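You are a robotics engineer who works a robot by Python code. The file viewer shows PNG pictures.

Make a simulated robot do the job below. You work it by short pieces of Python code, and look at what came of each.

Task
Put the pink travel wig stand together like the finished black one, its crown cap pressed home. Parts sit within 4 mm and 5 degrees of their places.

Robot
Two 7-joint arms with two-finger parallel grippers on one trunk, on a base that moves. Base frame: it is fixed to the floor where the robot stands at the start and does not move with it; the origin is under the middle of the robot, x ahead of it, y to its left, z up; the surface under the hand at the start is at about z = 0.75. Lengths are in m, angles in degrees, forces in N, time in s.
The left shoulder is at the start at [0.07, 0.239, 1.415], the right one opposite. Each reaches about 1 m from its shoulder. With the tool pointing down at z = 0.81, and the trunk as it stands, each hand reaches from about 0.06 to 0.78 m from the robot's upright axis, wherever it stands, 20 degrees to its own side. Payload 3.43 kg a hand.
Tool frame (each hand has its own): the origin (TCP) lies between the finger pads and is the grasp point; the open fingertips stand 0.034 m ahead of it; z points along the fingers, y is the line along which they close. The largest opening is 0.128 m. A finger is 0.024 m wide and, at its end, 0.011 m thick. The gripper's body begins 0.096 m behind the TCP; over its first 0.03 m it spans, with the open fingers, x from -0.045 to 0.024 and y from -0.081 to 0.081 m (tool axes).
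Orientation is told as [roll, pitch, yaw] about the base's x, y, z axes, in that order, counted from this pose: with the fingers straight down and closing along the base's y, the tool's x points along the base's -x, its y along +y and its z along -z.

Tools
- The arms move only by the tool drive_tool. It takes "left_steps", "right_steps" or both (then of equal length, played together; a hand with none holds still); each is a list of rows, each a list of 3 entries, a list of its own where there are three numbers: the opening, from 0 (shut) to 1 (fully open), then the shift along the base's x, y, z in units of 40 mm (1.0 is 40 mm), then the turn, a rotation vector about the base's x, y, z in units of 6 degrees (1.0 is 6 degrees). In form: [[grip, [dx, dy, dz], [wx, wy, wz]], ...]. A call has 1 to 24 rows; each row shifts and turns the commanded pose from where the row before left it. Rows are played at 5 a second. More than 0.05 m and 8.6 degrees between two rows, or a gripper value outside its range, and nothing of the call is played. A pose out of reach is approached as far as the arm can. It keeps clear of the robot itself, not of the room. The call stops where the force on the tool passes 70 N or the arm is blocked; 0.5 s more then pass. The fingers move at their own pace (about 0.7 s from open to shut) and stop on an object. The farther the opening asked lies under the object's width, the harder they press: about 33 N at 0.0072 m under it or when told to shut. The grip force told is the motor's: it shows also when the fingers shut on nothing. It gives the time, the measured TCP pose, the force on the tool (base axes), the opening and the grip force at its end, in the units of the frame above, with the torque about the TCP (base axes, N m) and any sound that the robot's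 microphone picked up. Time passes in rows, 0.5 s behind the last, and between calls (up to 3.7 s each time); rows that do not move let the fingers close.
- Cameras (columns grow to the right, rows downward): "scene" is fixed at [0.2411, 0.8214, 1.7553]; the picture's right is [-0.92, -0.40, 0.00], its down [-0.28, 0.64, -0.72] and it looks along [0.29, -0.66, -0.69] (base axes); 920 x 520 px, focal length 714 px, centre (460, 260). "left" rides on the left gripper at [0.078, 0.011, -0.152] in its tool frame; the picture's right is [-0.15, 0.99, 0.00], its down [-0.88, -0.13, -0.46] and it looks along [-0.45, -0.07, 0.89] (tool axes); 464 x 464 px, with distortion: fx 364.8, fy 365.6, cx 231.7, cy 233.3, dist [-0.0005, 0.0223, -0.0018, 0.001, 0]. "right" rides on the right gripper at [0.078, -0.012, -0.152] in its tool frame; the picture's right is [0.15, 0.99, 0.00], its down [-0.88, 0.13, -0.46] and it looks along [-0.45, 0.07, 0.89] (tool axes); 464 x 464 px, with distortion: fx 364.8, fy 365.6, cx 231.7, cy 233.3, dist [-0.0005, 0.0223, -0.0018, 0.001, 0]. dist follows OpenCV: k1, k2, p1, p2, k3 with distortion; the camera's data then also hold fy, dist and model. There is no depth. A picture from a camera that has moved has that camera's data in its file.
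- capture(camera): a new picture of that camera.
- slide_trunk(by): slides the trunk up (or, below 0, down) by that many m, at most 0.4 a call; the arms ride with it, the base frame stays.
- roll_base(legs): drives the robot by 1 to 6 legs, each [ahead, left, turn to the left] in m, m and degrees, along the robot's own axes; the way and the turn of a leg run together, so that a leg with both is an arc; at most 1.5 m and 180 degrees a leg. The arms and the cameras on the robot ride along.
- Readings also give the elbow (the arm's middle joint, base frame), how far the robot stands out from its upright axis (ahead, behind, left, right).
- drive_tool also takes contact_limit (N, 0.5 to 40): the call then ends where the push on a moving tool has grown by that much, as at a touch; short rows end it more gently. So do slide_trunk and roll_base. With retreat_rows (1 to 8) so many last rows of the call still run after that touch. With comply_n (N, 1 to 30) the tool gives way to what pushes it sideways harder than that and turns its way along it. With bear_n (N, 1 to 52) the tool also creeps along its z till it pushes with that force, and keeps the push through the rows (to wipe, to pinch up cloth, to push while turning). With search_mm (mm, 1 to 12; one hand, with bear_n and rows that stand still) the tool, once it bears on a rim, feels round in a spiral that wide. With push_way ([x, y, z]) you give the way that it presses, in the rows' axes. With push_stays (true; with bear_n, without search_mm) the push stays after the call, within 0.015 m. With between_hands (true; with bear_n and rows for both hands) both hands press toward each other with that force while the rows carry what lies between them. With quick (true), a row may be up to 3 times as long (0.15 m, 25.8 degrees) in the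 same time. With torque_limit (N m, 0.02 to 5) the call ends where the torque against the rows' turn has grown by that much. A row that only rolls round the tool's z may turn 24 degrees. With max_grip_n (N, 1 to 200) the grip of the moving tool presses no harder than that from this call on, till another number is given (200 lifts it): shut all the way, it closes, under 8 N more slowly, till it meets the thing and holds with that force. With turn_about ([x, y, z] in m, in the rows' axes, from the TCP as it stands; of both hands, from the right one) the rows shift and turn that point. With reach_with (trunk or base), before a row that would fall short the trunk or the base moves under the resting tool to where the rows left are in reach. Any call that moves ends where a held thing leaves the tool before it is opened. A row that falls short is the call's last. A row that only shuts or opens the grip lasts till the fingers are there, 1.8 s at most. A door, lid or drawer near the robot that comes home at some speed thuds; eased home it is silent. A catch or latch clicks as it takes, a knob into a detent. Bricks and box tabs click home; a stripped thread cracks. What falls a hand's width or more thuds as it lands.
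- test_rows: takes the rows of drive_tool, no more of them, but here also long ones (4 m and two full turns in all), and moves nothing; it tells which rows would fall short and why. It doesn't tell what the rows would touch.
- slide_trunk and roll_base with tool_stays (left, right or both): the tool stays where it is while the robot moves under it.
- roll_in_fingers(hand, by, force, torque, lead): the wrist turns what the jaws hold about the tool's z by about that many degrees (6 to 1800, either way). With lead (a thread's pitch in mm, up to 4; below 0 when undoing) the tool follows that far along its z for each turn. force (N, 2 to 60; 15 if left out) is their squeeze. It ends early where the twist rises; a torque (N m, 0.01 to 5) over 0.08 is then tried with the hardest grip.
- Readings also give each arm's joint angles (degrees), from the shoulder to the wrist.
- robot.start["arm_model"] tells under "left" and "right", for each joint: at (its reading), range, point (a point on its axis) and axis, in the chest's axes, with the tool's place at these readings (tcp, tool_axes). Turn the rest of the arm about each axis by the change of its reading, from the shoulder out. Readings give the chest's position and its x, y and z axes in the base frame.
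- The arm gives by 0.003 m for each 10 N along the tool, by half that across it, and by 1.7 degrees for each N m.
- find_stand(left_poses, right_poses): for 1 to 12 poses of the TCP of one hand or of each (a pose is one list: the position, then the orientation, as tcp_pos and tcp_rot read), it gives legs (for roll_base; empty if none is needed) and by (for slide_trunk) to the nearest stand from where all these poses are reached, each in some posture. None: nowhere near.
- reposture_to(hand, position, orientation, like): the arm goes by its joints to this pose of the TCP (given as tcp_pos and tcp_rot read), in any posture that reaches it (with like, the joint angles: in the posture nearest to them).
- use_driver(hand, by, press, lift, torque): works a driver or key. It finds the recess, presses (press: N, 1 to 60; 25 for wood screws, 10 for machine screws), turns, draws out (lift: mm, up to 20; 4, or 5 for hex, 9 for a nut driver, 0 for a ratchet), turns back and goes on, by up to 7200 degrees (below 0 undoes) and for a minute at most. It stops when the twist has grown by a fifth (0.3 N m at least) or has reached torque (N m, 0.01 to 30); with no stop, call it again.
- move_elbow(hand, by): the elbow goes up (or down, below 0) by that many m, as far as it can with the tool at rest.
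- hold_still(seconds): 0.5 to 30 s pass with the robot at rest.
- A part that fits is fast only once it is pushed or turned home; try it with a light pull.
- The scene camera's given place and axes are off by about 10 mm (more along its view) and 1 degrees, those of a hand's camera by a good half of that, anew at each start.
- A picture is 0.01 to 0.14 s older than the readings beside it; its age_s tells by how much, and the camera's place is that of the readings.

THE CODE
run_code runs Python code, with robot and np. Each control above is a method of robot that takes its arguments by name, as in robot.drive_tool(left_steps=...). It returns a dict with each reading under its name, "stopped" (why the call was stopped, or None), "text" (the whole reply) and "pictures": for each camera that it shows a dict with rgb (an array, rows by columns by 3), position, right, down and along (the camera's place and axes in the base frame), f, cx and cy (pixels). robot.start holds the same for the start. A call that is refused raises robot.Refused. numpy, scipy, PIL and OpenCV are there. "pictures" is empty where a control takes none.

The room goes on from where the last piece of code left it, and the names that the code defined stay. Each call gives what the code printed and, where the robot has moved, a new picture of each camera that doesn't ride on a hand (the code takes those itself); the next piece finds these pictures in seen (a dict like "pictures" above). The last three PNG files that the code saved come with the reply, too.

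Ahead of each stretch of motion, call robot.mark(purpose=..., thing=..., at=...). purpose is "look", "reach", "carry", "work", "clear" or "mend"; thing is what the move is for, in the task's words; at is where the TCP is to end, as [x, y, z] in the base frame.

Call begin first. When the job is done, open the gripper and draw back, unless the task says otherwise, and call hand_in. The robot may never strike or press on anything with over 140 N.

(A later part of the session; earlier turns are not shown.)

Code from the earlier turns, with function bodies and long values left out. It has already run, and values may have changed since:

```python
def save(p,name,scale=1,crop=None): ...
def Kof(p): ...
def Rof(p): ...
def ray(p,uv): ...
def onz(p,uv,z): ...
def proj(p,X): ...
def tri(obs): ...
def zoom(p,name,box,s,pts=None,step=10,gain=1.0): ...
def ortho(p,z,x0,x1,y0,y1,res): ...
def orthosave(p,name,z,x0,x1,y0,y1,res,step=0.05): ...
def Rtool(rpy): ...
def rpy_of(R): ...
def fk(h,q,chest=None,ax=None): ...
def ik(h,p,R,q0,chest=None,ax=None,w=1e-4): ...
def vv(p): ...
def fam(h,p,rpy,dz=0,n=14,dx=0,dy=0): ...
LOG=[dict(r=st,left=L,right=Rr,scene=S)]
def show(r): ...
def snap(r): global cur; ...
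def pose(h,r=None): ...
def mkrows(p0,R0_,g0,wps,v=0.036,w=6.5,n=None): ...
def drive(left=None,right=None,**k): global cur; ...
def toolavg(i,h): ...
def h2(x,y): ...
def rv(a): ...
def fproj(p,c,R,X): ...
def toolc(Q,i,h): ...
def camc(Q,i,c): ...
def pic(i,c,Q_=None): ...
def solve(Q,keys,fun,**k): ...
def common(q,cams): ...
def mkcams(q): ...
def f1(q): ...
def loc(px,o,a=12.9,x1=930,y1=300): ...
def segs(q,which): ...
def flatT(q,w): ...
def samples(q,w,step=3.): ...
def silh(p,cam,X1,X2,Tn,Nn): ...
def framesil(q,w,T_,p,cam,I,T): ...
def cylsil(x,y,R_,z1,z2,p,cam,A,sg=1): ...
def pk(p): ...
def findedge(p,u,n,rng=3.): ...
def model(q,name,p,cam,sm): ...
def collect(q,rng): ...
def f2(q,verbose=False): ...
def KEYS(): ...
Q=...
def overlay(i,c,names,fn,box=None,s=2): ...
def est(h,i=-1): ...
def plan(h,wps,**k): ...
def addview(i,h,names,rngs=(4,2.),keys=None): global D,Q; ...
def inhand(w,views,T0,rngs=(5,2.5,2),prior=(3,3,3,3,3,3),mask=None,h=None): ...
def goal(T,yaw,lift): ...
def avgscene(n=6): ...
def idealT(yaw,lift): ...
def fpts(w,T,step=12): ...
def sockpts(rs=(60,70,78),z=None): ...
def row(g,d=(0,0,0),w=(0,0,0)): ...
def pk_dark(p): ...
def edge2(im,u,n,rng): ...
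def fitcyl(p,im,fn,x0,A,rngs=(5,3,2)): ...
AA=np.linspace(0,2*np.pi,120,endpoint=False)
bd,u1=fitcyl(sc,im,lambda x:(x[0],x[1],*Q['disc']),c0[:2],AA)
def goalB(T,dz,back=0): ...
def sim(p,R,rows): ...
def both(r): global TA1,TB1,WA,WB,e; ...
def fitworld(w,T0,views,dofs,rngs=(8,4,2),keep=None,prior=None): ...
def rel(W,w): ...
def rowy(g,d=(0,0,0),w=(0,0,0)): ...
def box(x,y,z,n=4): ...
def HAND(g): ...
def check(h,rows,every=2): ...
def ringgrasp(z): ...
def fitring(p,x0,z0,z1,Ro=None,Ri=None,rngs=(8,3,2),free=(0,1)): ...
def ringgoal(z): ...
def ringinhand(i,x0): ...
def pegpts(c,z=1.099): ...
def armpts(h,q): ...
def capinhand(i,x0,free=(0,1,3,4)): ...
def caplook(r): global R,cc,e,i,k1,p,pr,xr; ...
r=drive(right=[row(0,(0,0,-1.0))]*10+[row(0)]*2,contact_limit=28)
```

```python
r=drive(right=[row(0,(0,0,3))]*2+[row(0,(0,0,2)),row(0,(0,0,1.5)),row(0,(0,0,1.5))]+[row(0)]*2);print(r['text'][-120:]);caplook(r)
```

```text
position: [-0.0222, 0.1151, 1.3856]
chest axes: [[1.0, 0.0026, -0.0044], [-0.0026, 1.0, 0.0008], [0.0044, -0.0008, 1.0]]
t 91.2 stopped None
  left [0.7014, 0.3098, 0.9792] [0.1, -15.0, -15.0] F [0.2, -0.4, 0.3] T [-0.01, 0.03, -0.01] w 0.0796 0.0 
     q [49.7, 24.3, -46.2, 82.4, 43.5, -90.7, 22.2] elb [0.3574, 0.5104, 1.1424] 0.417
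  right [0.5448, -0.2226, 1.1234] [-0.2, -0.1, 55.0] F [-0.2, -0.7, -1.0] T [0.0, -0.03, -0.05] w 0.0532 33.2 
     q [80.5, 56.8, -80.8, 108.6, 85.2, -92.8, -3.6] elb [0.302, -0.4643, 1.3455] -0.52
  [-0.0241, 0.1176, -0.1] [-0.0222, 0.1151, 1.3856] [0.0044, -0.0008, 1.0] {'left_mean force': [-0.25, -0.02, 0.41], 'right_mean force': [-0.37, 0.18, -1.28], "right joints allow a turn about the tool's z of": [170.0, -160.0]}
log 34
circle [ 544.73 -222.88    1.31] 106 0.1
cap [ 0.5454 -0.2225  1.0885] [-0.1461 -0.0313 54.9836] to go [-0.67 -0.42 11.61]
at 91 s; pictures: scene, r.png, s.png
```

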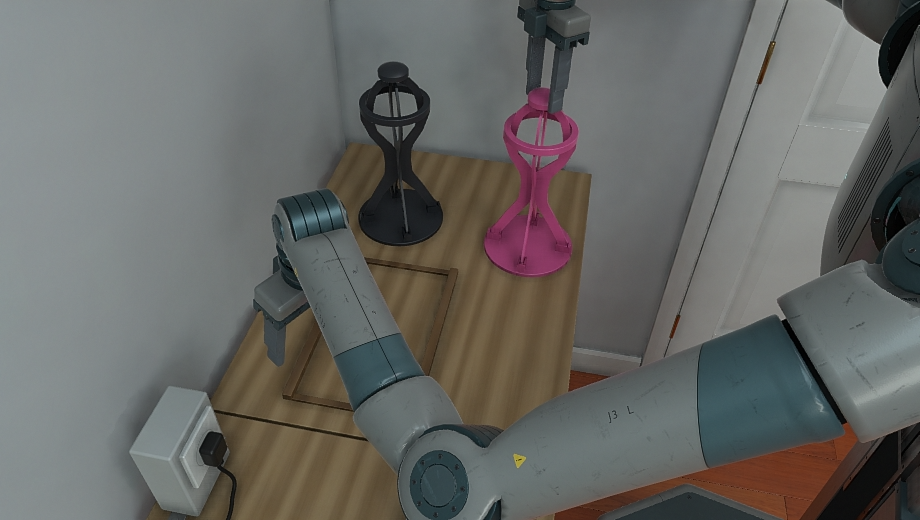

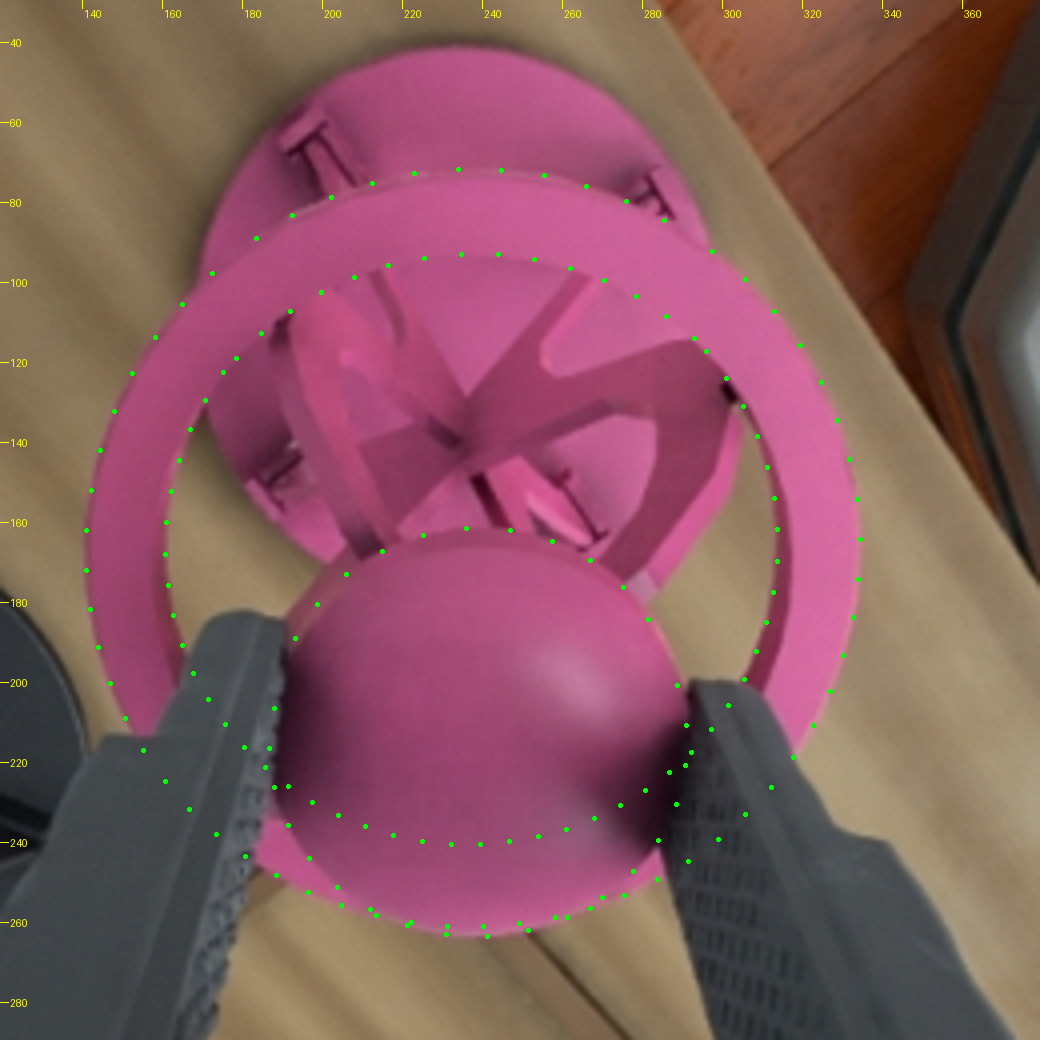

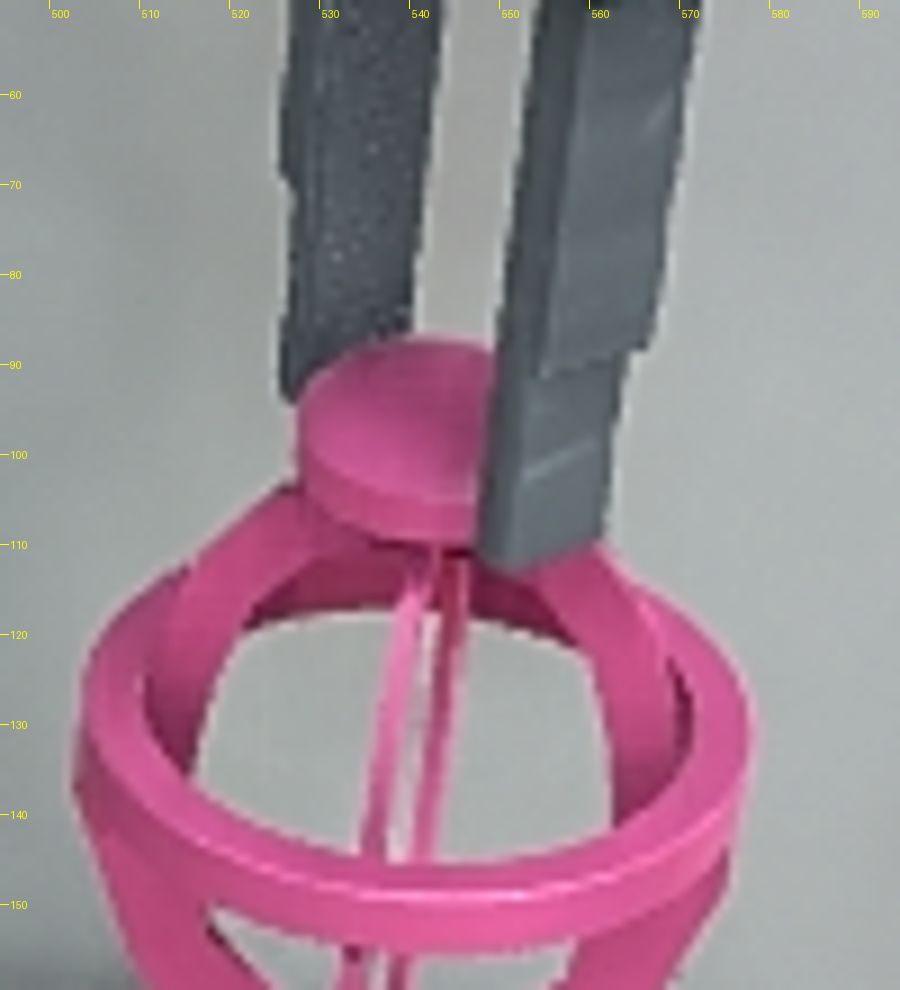

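```python
r=drive(right=[row(0,(-0.2,0,-1.2))]*4+[row(0)]);show(r)
p,R=pose('right')
end=[0.43,-0.19,1.2]
robot.mark(purpose='clear',thing='pink crown cap',at=end)
rr=[row(0.62)]+mkrows(p,R,0.62,[(p+[0,0,0.04],R,0.7),(end,R,0.8)],v=0.03)
r=drive(right=rr);print(r['text'][-100:]);e=snap(r);i=len(LOG)-1
sc=pic(i,'scene');sc['rgb']=avgscene(6)['rgb']
xs,_=fitring(sc,[544,-224],Q['disc'][2],Q['disc'][1],Ro=89.25,rngs=(3,2))
fitring(sc,xs[:2],1020.7,1032.7,Ro=65.3,free=(0,2),rngs=(3,2));fitring(sc,xs[:2],1088.0,1098.2,Ro=27.1,free=(0,2),rngs=(3,2))
pr=pic(i,'right');fitring(pr,[543.5,-223.2],1020,1032,Ro=65.3,Ri=54.0,free=(0,1,2),rngs=(5,3,2));fitring(pr,[544,-223.5],750,757,Ro=89.4,rngs=(4,2))
fitcyl(sc,-sc['rgb'][...,0].astype(float),lambda x:(x[0],x[1],*Q['disc']),bd,AA)
zoom(sc,'s.png',(345,40,615,290),4,gain=1.5);save(e['right'],'r.png',2)
```

```text
t 92.3 stopped None
  left [0.7012, 0.3103, 0.9786] [0.1, -15.1, -15.0] F [0.6, 0.2, 1.0] T [-0.02, -0.02, -0.02] w 0.0796 0.1 
     q [49.7, 24.3, -46.2, 82.3, 43.5, -90.6, 22.1] elb [0.3574, 0.5104, 1.1424] 0.417
  right [0.5433, -0.223, 1.1214] [-0.2, -0.2, 55.0] F [-0.3, 0.1, 6.2] T [0.03, 0.06, 0.04] w 0.0532 32.9 
     q [80.2, 56.9, -80.7, 108.6, 85.0, -92.5, -3.8] elb [0.2987, -0.4652, 1.3466] -0.52
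  [-0.0241, 0.1176, -0.1] [-0.0229, 0.1157, 1.3853] [0.0036, -0.0004, 1.0] {"right joints allow a turn about the tool's z of": [170.0, -160.0]}
0.1149, 1.3845]
chest axes: [[1.0, 0.0026, -0.0041], [-0.0026, 1.0, 0.0008], [0.0041, -0.0008, 1.0]]
t 95.5 stopped None
  left [0.7013, 0.3107, 0.9789] [0.1, -15.0, -15.0] F [-0.6, 0.2, -0.5] T [0.0, 0.02, 0.0] w 0.0796 0.0 
     q [49.8, 24.3, -46.2, 82.3, 43.6, -90.7, 22.1] elb [0.3574, 0.5104, 1.1424] 0.417
  right [0.4317, -0.1896, 1.1978] [-0.1, -0.2, 54.9] F [0.5, -0.2, -0.7] T [0.01, 0.03, 0.02] w 0.1011 0.0 
     q [86.9, 62.0, -76.6, 130.3, 95.3, -98.8, 13.7] elb [0.2702, -0.4868, 1.3801] -0.535
  [-0.0241, 0.1176, -0.0] [-0.0218, 0.1149, 1.3845] [0.0041, -0.0008, 1.0] {"right joints allow a turn about the tool's z of": [160.0, -180.0]}
log 35
circle [ 543.93 -223.2     0.  ] 95 0.16
circle [ 543.24 -223.2    -0.21] 65 0.16
circle [ 544.17 -223.2    -0.72] 73 0.21
circle [ 542.34 -223.55   -0.07] 81 0.1
circle [ 542.84 -222.22    0.  ] 94 0.12
[ 819.82 -189.85] 98 0.11
at 96 s; pictures: scene, s.png, r.png
```

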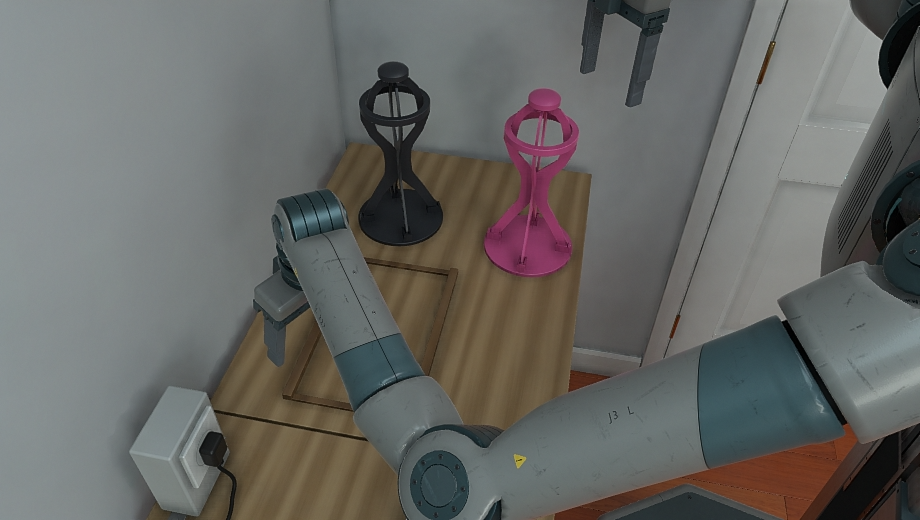

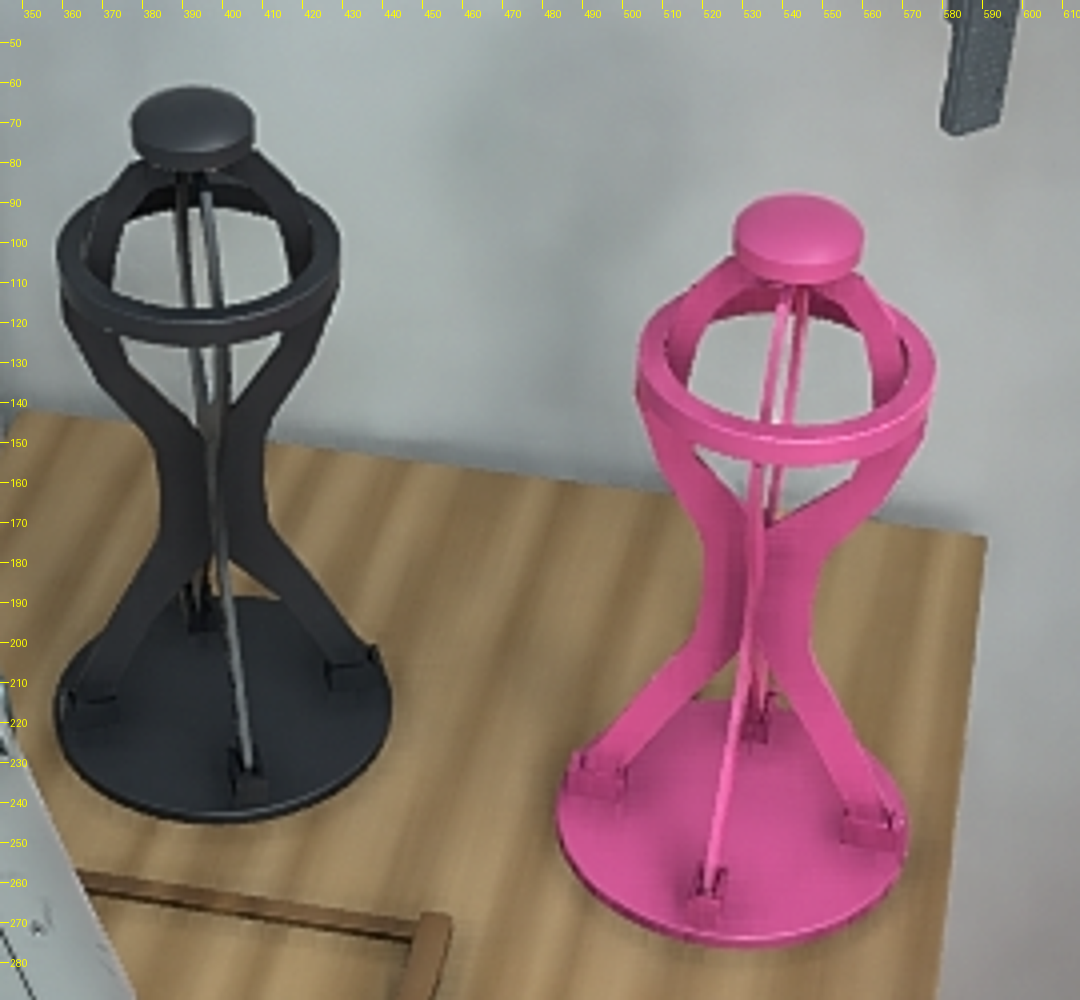

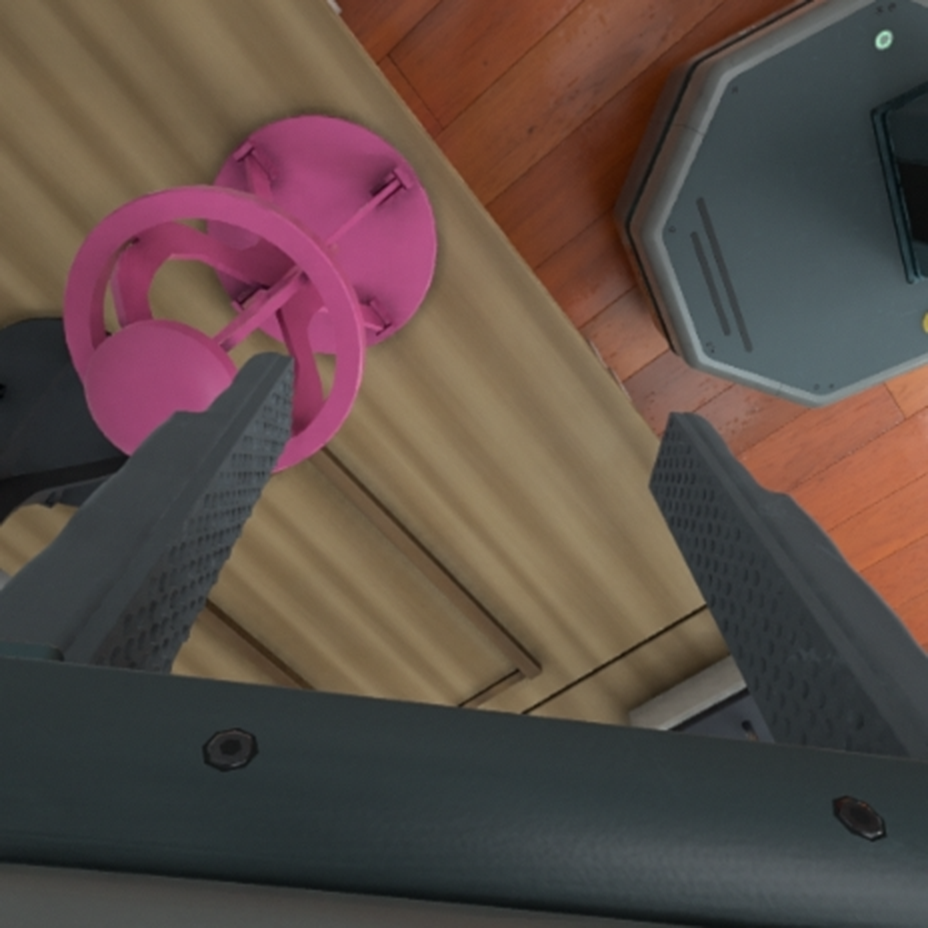

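Request:
hand_in()

```text
Handed in.
```

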